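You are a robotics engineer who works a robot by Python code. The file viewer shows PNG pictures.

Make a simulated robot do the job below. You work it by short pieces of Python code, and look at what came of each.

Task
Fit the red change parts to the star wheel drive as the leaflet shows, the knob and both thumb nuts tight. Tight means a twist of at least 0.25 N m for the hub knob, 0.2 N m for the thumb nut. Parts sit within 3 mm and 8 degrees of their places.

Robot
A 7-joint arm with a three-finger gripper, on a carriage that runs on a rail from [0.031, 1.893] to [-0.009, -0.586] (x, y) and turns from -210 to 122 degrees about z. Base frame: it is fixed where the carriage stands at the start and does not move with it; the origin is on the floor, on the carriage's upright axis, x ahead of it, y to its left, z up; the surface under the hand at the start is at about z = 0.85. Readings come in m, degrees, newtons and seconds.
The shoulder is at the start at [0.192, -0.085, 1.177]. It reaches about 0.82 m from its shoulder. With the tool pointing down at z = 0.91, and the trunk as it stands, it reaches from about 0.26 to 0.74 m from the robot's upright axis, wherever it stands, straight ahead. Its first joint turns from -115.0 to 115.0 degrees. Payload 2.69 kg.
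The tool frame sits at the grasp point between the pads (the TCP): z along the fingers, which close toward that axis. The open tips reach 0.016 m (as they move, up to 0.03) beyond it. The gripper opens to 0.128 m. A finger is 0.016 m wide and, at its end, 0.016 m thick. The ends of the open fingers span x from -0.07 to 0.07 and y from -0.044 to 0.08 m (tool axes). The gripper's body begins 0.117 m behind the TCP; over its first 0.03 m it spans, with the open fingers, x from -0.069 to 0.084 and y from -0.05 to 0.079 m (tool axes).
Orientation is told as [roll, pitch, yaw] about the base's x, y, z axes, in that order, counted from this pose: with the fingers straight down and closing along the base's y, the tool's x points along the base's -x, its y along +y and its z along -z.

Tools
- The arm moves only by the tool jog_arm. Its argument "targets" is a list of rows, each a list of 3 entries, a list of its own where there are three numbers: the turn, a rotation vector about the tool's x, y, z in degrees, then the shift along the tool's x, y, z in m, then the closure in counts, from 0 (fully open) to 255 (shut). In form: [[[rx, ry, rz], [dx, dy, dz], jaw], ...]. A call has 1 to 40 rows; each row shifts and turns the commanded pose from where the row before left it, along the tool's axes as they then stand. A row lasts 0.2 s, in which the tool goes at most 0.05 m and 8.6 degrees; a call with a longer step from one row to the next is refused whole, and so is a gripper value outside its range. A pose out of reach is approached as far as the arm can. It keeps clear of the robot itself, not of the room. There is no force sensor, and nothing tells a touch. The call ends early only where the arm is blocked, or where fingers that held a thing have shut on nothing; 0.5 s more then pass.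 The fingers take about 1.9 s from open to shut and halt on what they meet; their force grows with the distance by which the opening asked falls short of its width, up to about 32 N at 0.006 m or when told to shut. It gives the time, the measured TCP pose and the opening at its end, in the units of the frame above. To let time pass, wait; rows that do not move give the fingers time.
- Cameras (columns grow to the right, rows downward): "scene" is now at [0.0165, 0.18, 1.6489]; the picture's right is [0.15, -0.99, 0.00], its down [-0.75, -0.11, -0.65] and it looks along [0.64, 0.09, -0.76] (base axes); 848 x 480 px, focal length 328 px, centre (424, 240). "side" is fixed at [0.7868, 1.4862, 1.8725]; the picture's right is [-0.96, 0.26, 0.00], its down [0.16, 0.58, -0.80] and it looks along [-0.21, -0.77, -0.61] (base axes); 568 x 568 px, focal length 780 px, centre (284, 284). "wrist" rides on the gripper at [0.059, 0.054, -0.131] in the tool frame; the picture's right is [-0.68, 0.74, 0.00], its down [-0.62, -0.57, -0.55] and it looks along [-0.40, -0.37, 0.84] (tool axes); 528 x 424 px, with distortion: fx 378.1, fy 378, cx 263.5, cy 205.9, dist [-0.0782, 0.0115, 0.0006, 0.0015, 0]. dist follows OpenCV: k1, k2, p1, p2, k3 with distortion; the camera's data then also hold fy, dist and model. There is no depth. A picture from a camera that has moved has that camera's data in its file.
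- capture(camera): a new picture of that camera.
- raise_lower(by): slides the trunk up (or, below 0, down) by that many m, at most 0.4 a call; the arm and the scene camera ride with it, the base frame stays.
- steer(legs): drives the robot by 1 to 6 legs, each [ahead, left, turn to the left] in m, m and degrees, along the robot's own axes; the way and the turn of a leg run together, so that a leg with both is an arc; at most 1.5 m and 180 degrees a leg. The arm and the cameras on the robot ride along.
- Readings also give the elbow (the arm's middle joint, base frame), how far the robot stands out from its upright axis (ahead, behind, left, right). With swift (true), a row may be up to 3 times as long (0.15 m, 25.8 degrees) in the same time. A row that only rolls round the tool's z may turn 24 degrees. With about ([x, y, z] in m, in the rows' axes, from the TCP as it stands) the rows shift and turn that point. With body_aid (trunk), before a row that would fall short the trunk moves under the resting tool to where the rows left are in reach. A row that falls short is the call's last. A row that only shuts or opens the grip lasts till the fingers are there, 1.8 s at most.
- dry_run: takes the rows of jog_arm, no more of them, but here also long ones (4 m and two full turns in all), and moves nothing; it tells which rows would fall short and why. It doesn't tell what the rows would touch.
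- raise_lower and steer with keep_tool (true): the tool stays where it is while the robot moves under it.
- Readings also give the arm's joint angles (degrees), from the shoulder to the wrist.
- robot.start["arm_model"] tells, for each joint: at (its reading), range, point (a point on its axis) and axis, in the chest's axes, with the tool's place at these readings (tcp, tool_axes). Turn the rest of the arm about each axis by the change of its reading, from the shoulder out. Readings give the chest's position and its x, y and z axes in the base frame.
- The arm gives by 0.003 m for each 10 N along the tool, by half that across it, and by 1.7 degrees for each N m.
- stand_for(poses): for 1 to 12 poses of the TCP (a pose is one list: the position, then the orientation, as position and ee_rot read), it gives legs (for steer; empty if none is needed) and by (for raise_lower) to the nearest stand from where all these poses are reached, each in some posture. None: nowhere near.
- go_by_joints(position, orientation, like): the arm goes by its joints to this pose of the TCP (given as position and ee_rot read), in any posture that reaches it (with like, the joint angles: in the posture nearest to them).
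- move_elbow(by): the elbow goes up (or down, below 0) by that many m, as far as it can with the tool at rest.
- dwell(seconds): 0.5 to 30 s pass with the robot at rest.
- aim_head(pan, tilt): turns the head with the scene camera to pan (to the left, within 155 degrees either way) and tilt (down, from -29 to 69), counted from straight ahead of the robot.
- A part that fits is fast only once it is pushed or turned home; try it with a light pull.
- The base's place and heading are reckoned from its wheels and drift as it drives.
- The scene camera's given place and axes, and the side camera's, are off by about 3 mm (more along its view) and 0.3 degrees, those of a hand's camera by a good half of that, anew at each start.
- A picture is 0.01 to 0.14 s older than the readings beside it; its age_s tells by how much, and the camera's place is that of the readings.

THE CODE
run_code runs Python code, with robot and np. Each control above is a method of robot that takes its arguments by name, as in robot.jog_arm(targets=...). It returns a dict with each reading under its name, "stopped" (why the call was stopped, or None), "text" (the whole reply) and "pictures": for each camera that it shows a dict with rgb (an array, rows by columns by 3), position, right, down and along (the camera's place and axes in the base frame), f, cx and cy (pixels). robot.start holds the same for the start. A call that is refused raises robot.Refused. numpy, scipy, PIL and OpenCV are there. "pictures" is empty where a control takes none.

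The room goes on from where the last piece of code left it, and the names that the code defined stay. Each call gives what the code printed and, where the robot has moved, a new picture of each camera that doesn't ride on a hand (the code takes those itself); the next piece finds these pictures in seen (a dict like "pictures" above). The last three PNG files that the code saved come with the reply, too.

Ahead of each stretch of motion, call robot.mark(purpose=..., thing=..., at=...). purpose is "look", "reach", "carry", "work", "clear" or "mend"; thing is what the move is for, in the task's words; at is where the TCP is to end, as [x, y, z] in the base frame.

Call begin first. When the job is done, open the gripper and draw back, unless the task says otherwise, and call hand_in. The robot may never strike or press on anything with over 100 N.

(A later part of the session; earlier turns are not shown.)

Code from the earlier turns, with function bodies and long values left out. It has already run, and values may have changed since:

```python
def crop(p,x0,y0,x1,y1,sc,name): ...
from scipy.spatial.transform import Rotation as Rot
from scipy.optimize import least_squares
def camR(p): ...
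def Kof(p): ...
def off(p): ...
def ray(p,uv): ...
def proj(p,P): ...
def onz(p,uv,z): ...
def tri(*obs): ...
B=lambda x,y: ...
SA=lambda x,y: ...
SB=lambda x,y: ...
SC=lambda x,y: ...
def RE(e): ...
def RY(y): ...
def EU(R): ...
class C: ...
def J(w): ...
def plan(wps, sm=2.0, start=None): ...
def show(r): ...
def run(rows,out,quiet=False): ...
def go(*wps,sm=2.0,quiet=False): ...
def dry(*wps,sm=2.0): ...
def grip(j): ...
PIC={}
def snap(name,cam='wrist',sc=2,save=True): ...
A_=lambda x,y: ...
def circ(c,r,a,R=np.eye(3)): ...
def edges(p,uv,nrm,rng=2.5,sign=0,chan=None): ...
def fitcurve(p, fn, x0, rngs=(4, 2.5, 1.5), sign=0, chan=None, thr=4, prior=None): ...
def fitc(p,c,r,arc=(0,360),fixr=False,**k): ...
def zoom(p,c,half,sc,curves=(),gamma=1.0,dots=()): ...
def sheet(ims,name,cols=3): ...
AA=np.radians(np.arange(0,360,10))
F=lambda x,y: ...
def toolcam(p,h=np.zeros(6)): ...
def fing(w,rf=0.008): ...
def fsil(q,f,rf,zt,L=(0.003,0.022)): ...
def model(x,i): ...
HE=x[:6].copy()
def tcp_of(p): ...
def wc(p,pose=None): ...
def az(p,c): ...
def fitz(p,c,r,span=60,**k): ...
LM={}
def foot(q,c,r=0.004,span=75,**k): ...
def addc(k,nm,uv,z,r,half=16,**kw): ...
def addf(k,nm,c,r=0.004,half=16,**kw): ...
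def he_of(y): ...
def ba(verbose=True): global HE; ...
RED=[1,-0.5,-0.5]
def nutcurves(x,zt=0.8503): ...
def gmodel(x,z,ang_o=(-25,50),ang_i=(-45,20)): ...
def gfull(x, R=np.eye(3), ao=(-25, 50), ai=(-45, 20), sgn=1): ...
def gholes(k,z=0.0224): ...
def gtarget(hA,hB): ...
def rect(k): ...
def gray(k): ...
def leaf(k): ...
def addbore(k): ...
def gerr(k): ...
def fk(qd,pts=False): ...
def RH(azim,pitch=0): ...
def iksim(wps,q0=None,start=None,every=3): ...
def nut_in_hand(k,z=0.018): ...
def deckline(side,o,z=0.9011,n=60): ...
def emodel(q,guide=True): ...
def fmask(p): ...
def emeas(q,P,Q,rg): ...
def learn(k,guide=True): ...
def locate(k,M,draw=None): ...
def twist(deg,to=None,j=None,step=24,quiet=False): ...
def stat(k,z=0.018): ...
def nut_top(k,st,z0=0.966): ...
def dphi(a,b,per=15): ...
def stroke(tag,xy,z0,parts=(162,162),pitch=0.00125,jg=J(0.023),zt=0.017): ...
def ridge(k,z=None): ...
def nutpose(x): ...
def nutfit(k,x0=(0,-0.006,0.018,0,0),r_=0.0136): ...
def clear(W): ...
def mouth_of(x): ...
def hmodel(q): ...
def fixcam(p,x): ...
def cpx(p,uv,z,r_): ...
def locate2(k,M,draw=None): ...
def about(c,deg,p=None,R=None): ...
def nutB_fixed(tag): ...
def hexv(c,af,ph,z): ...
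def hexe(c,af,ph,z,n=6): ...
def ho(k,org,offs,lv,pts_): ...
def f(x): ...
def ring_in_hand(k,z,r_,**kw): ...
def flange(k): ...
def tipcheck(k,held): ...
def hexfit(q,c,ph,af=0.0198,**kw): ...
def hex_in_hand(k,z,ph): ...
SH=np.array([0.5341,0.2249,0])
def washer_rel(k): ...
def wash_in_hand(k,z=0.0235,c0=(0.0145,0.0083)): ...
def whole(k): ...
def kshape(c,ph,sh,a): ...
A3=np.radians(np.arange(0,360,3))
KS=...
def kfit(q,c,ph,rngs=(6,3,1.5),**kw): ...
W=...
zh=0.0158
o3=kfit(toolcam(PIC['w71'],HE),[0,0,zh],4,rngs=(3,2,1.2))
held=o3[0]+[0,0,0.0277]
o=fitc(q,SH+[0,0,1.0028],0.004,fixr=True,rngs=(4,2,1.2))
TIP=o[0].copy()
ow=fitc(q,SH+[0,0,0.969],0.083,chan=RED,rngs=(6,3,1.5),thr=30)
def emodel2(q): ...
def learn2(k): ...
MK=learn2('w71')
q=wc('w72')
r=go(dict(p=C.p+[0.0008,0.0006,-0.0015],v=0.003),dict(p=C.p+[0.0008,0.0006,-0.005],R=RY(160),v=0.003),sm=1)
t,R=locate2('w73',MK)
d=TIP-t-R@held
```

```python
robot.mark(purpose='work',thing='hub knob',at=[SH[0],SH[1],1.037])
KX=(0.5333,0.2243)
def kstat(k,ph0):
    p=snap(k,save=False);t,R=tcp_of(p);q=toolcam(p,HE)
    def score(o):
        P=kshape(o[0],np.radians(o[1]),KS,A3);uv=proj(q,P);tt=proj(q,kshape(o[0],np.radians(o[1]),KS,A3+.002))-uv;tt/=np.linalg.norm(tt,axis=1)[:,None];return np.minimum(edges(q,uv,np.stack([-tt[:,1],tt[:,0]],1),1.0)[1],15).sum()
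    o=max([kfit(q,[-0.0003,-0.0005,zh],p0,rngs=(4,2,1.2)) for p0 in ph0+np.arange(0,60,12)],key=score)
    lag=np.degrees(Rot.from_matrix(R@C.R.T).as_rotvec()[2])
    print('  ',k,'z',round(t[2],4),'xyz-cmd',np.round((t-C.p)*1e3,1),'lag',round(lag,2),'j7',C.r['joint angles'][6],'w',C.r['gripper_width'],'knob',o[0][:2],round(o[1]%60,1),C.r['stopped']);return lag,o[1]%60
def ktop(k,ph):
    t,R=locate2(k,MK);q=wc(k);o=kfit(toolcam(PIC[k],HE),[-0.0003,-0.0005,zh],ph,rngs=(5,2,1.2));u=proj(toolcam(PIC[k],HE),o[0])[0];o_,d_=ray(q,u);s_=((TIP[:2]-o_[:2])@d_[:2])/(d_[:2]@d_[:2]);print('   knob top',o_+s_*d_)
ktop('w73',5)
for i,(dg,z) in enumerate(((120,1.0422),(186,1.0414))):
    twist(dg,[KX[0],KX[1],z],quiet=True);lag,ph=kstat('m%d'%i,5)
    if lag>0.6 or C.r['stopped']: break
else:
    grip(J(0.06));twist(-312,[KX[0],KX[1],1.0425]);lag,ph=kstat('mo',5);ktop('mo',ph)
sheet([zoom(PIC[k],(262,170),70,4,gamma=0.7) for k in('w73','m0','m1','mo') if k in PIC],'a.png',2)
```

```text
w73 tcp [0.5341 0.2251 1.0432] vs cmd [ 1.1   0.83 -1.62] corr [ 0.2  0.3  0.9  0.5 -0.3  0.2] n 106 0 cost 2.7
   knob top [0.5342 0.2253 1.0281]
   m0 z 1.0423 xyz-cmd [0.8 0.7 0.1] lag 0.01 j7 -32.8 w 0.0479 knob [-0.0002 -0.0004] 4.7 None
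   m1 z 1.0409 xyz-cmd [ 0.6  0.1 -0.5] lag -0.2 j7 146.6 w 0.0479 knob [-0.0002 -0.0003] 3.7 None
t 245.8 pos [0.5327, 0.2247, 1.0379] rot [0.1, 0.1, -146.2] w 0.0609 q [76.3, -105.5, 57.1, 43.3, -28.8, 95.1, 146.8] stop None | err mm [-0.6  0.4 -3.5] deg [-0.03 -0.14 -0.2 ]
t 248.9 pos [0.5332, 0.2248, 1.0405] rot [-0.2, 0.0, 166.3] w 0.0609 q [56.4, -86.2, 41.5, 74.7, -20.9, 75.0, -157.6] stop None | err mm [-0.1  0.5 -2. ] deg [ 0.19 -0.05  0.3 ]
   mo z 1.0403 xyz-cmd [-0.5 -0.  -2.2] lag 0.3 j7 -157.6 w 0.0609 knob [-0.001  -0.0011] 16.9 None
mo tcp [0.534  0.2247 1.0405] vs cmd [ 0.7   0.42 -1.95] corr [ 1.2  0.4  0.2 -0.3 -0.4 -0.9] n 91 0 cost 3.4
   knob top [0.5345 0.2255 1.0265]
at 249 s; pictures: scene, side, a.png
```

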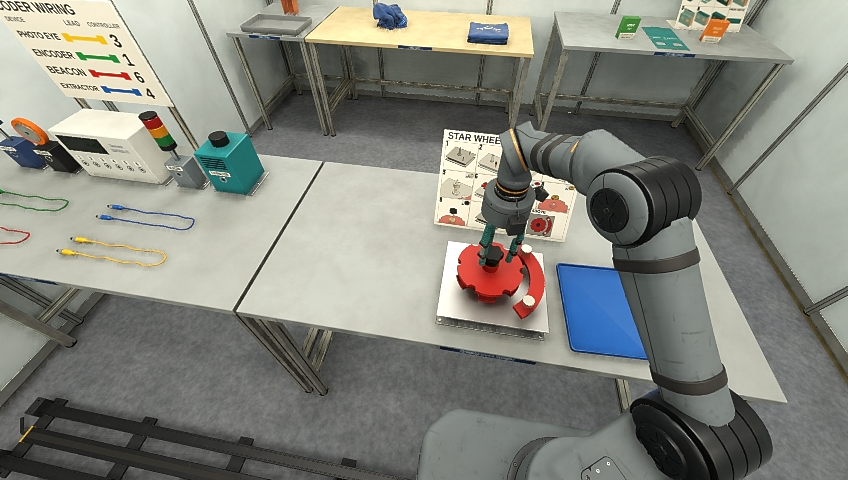

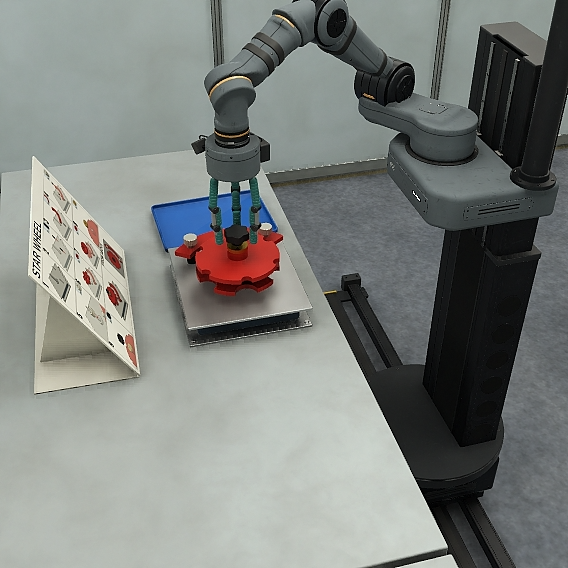

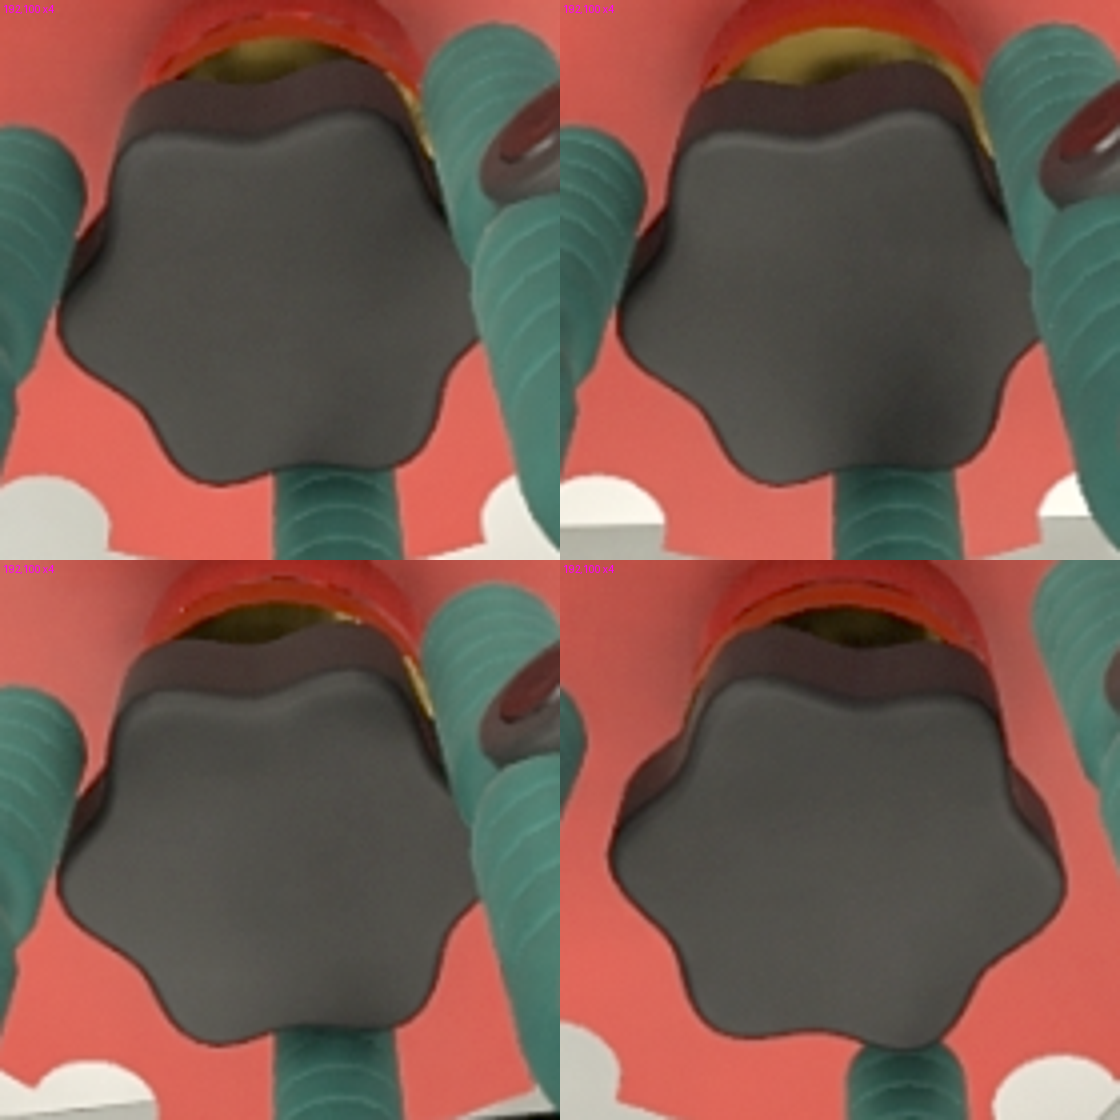

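```python
def qgrip(j): return run([[[0,0,0],[0,0,0],int(j)]],[(C.p,C.R,j)],quiet=True)
def kstroke(tag,z,parts):
    qgrip(J(0.045));lag,ph0=kstat(tag+'g',5);tot=0
    for i,dg in enumerate(parts):
        tot+=dg;twist(dg,[KX[0],KX[1],z-0.0007-0.0015*tot/360],quiet=True);lag,ph=kstat(tag+str(i),ph0)
        if lag>0.6 or abs(dphi(ph,ph0,60))>3 or C.r['stopped']: return True,tot
    return False,tot
for tag,z,parts in(('p',1.0425,(312,)),('q',1.0412,(156,156))):
    tight,tot=kstroke(tag,z,parts);print(tight,tot)
    if tight: break
    qgrip(J(0.06));twist(-tot,[KX[0],KX[1],z-0.0013],quiet=True);lag,ph=kstat(tag+'o',5);ktop(tag+'o',ph)
```

```text
pg z 1.0406 xyz-cmd [ 0.4  0.8 -1.9] lag -0.13 j7 -157.1 w 0.0473 knob [-0.0006 -0.0011] 18.2 None
   p0 z 1.0392 xyz-cmd [ 0.6  0.6 -1.3] lag -0.3 j7 146.9 w 0.0473 knob [-0.0012 -0.001 ] 16.6 None
False 312
   po z 1.04 xyz-cmd [ 0.1  0.6 -1.2] lag 0.33 j7 -157.8 w 0.0603 knob [-0.0001 -0.0013] 29.8 None
po tcp [0.534  0.2247 1.0402] vs cmd [ 0.68  0.36 -1.04] corr [ 0.6 -0.3  0.2 -0.4 -0.7 -1.1] n 93 0 cost 3.2
   knob top [0.5345 0.2255 1.0254]
   qg z 1.0401 xyz-cmd [ 0.1  0.7 -1.1] lag -0.03 j7 -157.0 w 0.048 knob [-0.0006 -0.0009] 28.6 None
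   q0 z 1.0392 xyz-cmd [ 0.4  0.9 -0.7] lag -0.46 j7 -3.7 w 0.0475 knob [-0.0004 -0.0008] 29.2 None
   q1 z 1.038 xyz-cmd [ 0.2 -0.4 -1.2] lag -0.28 j7 146.7 w 0.0475 knob [-0.0009 -0.0009] 28.7 None
False 312
   qo z 1.0398 xyz-cmd [ 0.1  0.8 -0.1] lag 0.31 j7 -157.5 w 0.0598 knob [ 0.0005 -0.0011] 41.8 None
qo tcp [0.5335 0.2247 1.0393] vs cmd [ 0.2   0.44 -0.61] corr [ 0.1 -0.4 -0.5 -0.1 -0.2  0.1] n 94 0 cost 1.5
   knob top [0.5344 0.2255 1.0241]
at 265 s; pictures: scene, side
```

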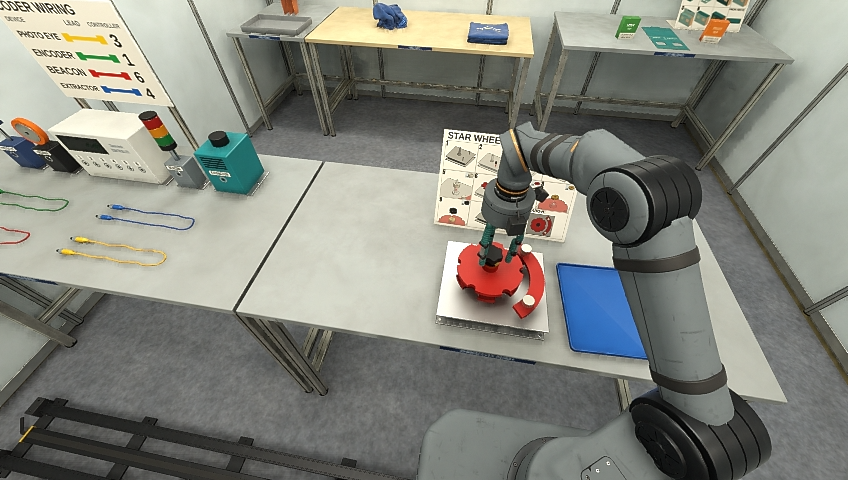

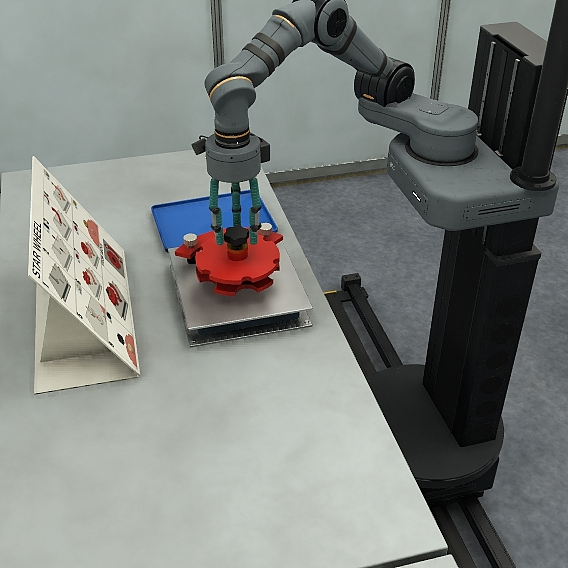

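```python
for tag,z,parts in(('r',1.0399,(144,96,72)),('u',1.0386,(96,72,72,72))):
    tight,tot=kstroke(tag,z,parts);print(tight,tot)
    if tight: break
    qgrip(J(0.06));twist(-tot,[KX[0],KX[1],z-0.0013],quiet=True);lag,ph=kstat(tag+'o',5);ktop(tag+'o',ph)
```

```text
rg z 1.0395 xyz-cmd [-0.   0.5 -0.4] lag -0.31 j7 -156.8 w 0.047 knob [-0.0001 -0.0007] 41.2 None
   r0 z 1.0389 xyz-cmd [1.3 0.4 0.3] lag -0.32 j7 -14.0 w 0.047 knob [-0.0002 -0.0007] 41.2 None
   r1 z 1.0384 xyz-cmd [0.3 0.1 0.2] lag -0.2 j7 77.7 w 0.047 knob [-0.0006 -0.0004] 40.6 None
   r2 z 1.0369 xyz-cmd [ 0.3  0.2 -1. ] lag -0.23 j7 146.7 w 0.047 knob [-0.0003 -0.0008] 40.8 None
False 312
   ro z 1.0388 xyz-cmd [0.4 0.7 0.2] lag -0.03 j7 -157.3 w 0.0606 knob [-0.0002 -0.0002] 52.8 None
ro tcp [0.5344 0.2251 1.0388] vs cmd [1.08 0.79 0.19] corr [ 0.6  0.1 -0.   0.5 -0.5  0.6] n 91 0 cost 2.0
   knob top [0.5343 0.2254 1.0232]
   ug z 1.0387 xyz-cmd [0.2 0.9 0.1] lag -0.03 j7 -157.3 w 0.0473 knob [ 0.0001 -0.0002] 52.6 None
   u0 z 1.0377 xyz-cmd [0.7 0.8 0.2] lag -0.62 j7 -61.1 w 0.0473 knob [ 0.0002 -0.0002] 52.8 None
   u1 z 1.0377 xyz-cmd [ 0.5 -0.3  0.5] lag -0.3 j7 9.9 w 0.0473 knob [-0.0001 -0.0002] 52.2 None
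   u2 z 1.0375 xyz-cmd [1.2 0.9 0.6] lag 0.32 j7 77.8 w 0.0472 knob [-0.0004 -0.0002] 41.0 None
True 240
at 278 s; pictures: scene, side
```

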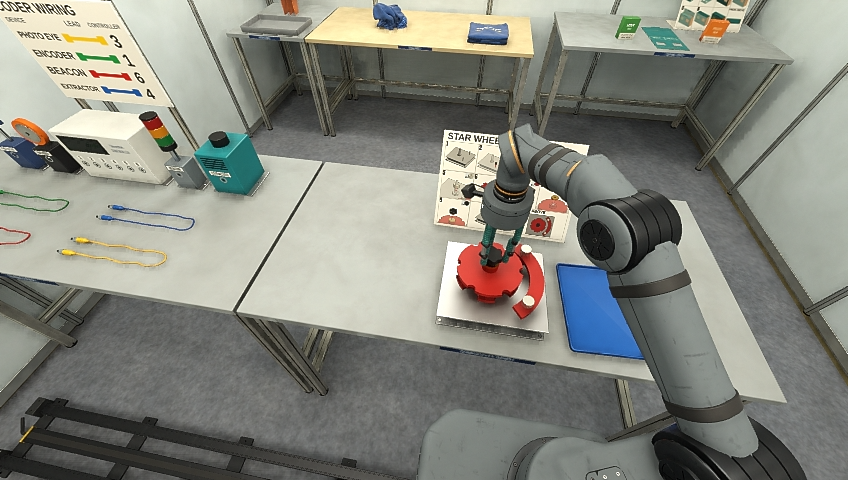

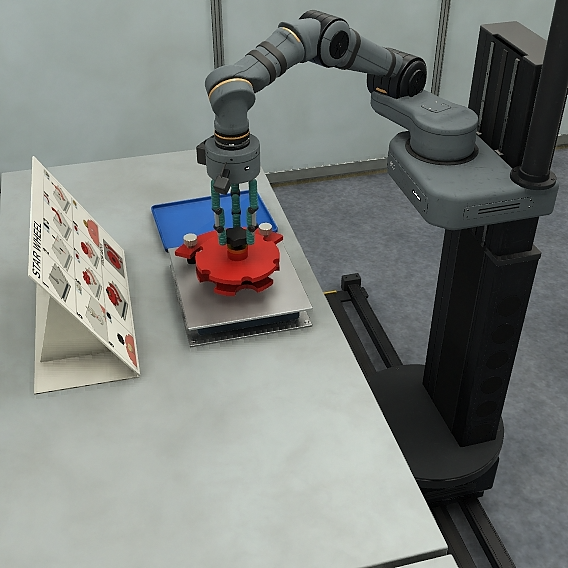

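```python
qgrip(255);kstat('vg',41)
twist(14,[KX[0],KX[1],1.037],step=7,quiet=True);kstat('v0',41);show(C.r)
crop(PIC['v0'],0,0,528,424,2,'a.png')
```

```text
vg z 1.0377 xyz-cmd [0.7 0.3 0.8] lag 0.04 j7 78.0 w 0.0472 knob [-0.0004 -0.0002] 40.5 None
   v0 z 1.037 xyz-cmd [0.8 0.9 0. ] lag 0.63 j7 90.4 w 0.0472 knob [-0.0004 -0.    ] 40.4 None
t 279.0 pos [0.5346, 0.2255, 1.0375] rot [0.0, -0.1, -87.4] w 0.0472 q [72.1, -101.6, 53.5, 51.2, -26.6, 89.8, 90.4] stop None | err mm [1.3 1.2 0.5] deg [-0.1 -0.   0.6]
at 279 s; pictures: scene, side, a.png
```

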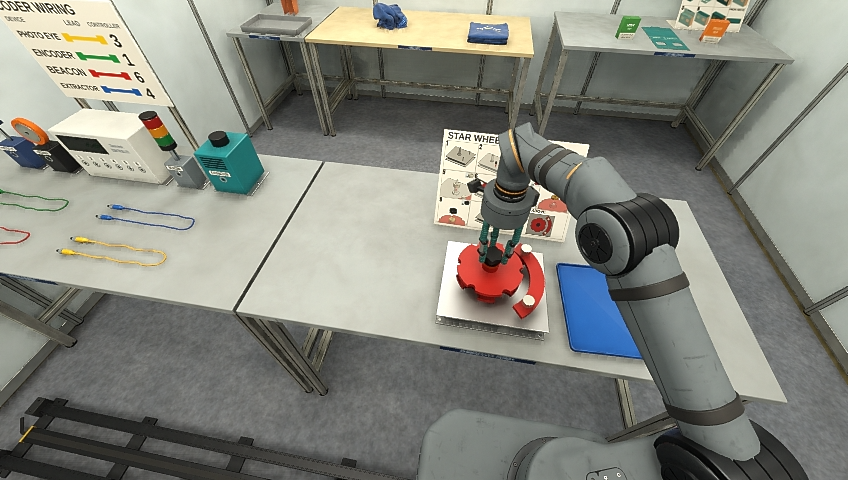

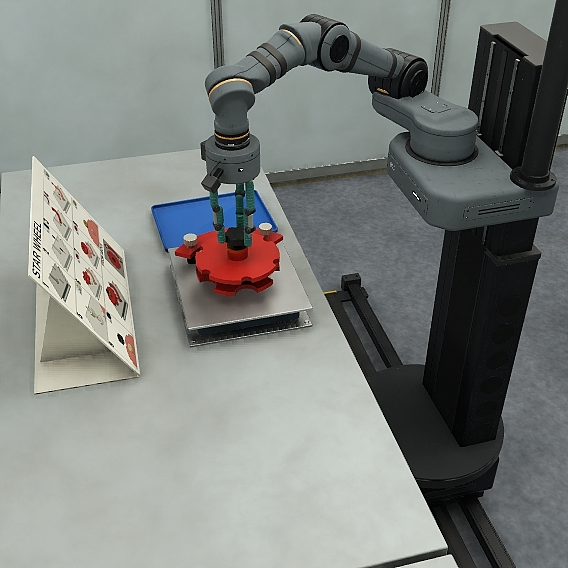

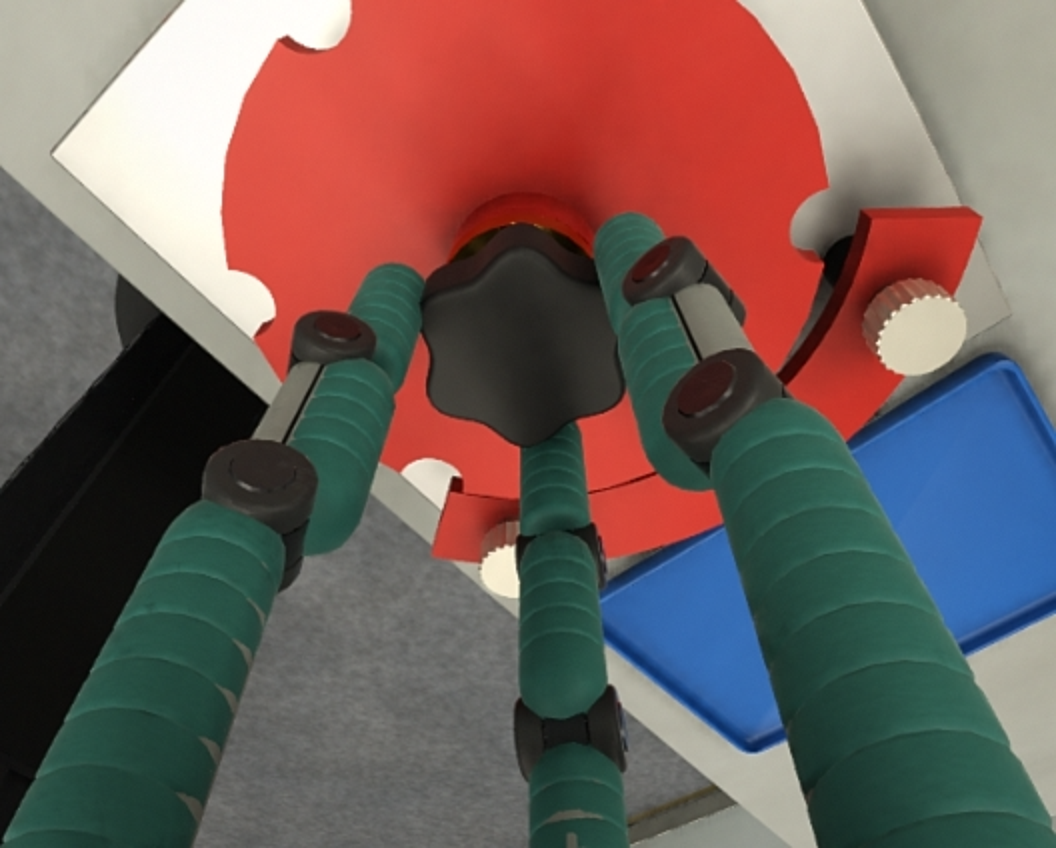

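```python
robot.mark(purpose='clear',thing='hub knob',at=[0.50,0.16,1.17])
grip(J(0.07));kstat('v1',41)
MV=learn2('v0');tA,RA=wc('v0')['tcp'],wc('v0')['R'];x=np.zeros(6);ps=lambda x:(tA+x[:3],Rot.from_rotvec(x[3:]).as_matrix()@RA)
for rg in(6,3,2):
    e,n,m=emeas(wc('v1',ps(x)),*MV,rg);x=least_squares(lambda y:np.r_[((proj(wc('v1',ps(y)),MV[0])-e)*n).sum(1)[m],y[:3]/0.002*.3,y[3:5]/0.003*.3],x,loss='soft_l1',f_scale=0.3,x_scale=1e-3).x
print('spring-back deg',np.degrees(x[5]),'-> N m',abs(np.degrees(x[5]))/1.7)
```

```text
t 279.7 pos [0.534, 0.2257, 1.0362] rot [-0.1, 0.0, -87.9] w 0.0703 q [72.3, -101.8, 53.6, 51.1, -26.5, 89.7, 91.0] stop None | err mm [ 0.7  1.4 -0.8] deg [-0.   0.1  0.1]
   v1 z 1.0364 xyz-cmd [ 0.   0.8 -0.6] lag 0.13 j7 91.0 w 0.0703 knob [-0.0009 -0.0001] 40.7 None
spring-back deg -0.9438449331509827 -> N m 0.5552029018535193
at 280 s; pictures: scene, side
```

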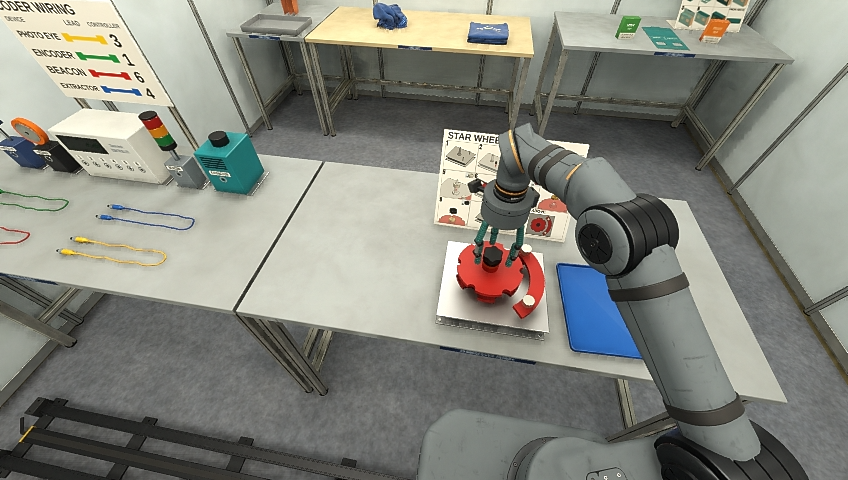

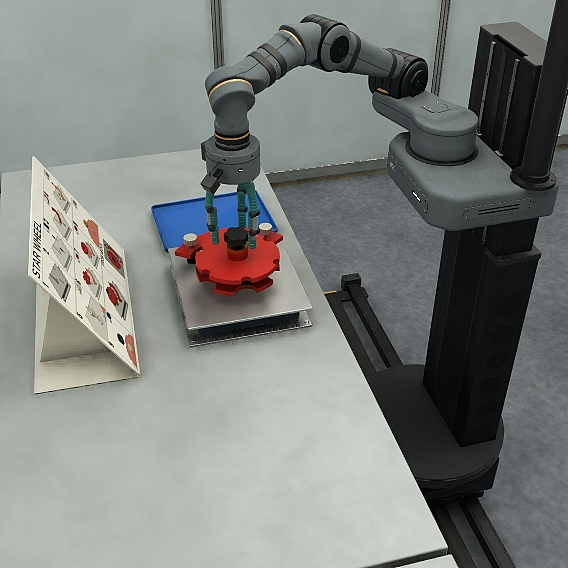

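```python
W=[dict(p=C.p+[0,0,0.05],j=J(0.09),v=0.03),dict(p=[0.50,0.16,1.17],j=0,v=0.035)]
dry(*W);r=go(*W)
snap('wE',sc=2);snap('sE','side',save=False);snap('cE','scene',save=False)
sheet([zoom(PIC['sE'],(232,262),62,6),zoom(PIC['cE'],(498,278),52,7.15)],'a.png')
ims=[]
for nm,st in(('near','studN'),('far','studF')):
    P=np.r_[LM[st][:2],0.9632];print(nm,'nut residual px',cpx(PIC['sE'],proj(PIC['sE'],P)[0]+[-1.5,1.0],0.9632,0.0138)-proj(PIC['sE'],P)[0])
```

```text
7 rows: every row is in reach
t 281.5 pos [0.5012, 0.16, 1.1712] rot [0.3, 0.0, -87.8] w 0.1278 q [70.1, -94.3, 33.0, 58.2, -34.3, 107.4, 77.8] stop None | err mm [ 1.2 -0.   1.2] deg [ 0.01 -0.3   0.2 ]
near nut residual px [-1.6169  0.8232]
far nut residual px [-1.3436  1.2284]
at 281 s; pictures: scene, side, wE.png, a.png
```

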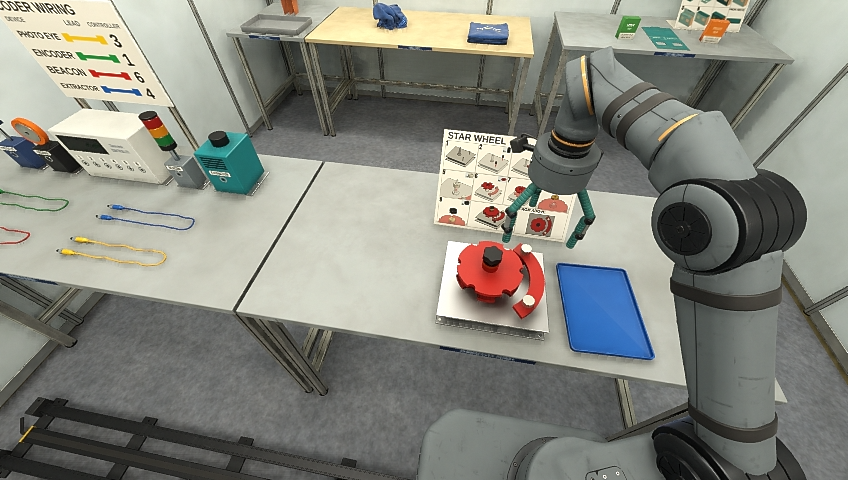

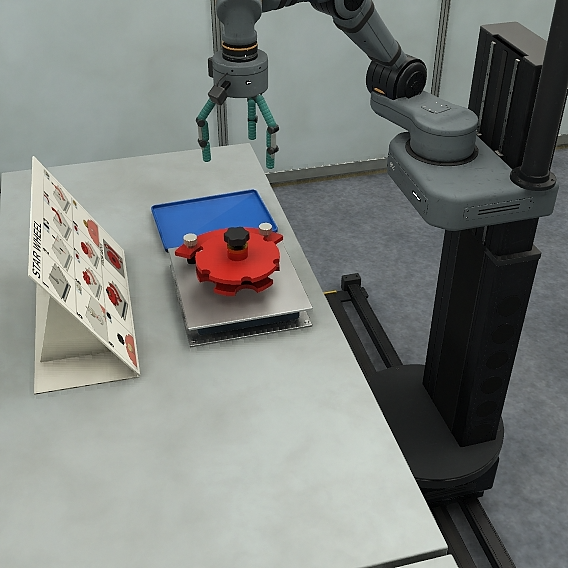

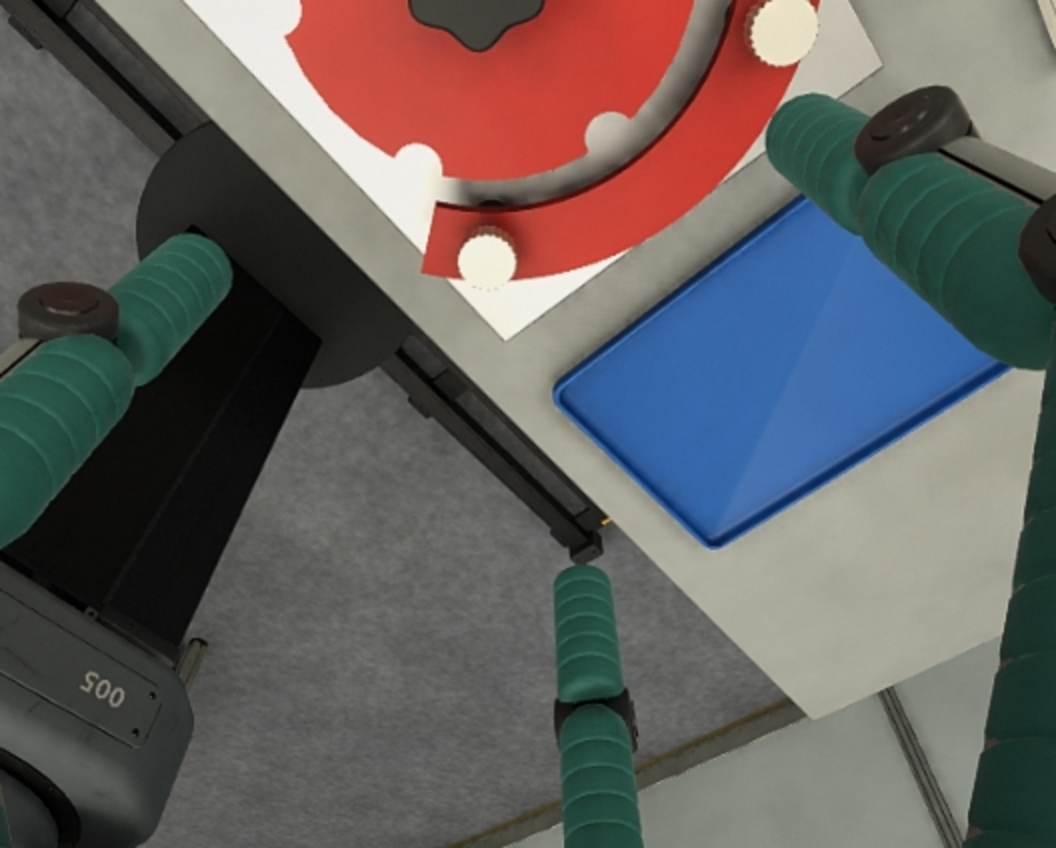

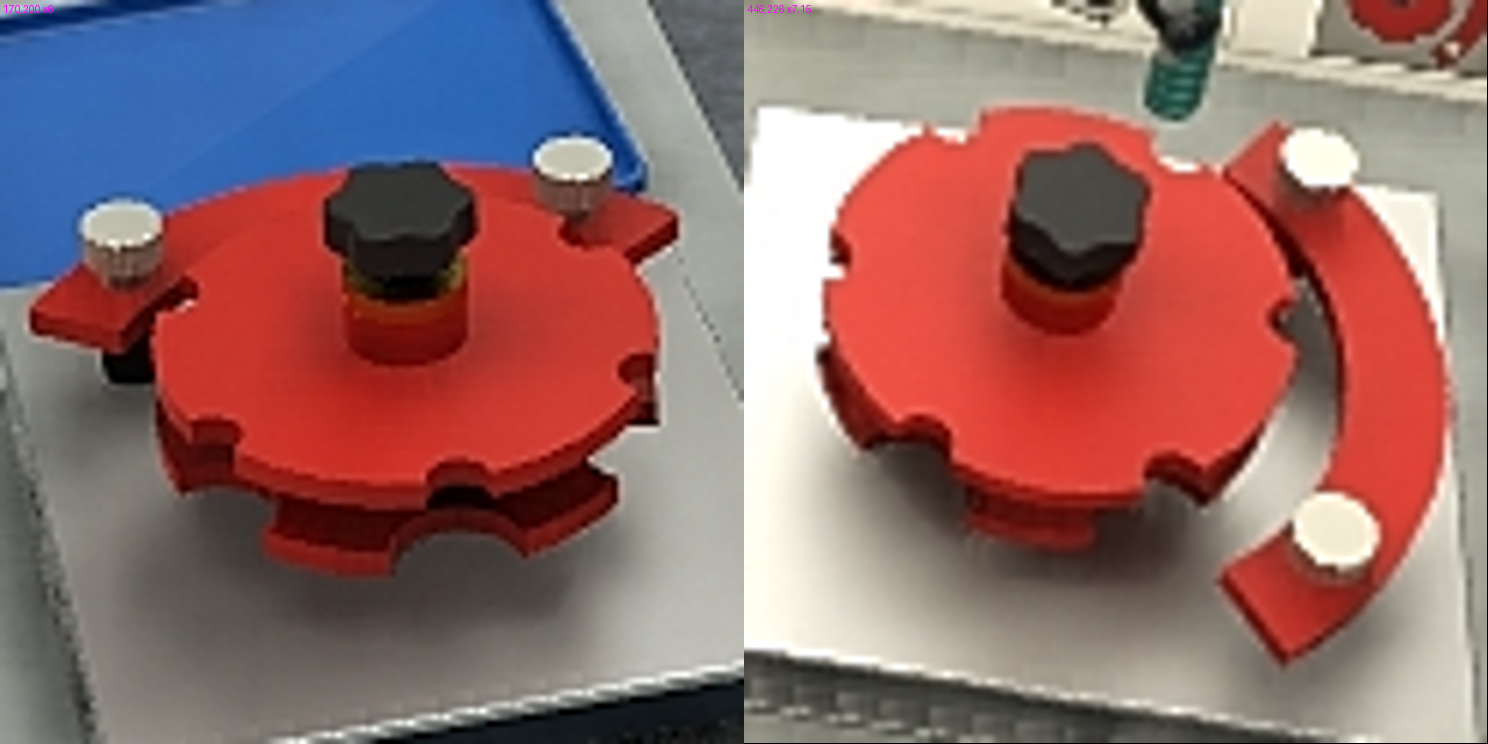

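Request:
hand_in()

```text
Handed in.
```

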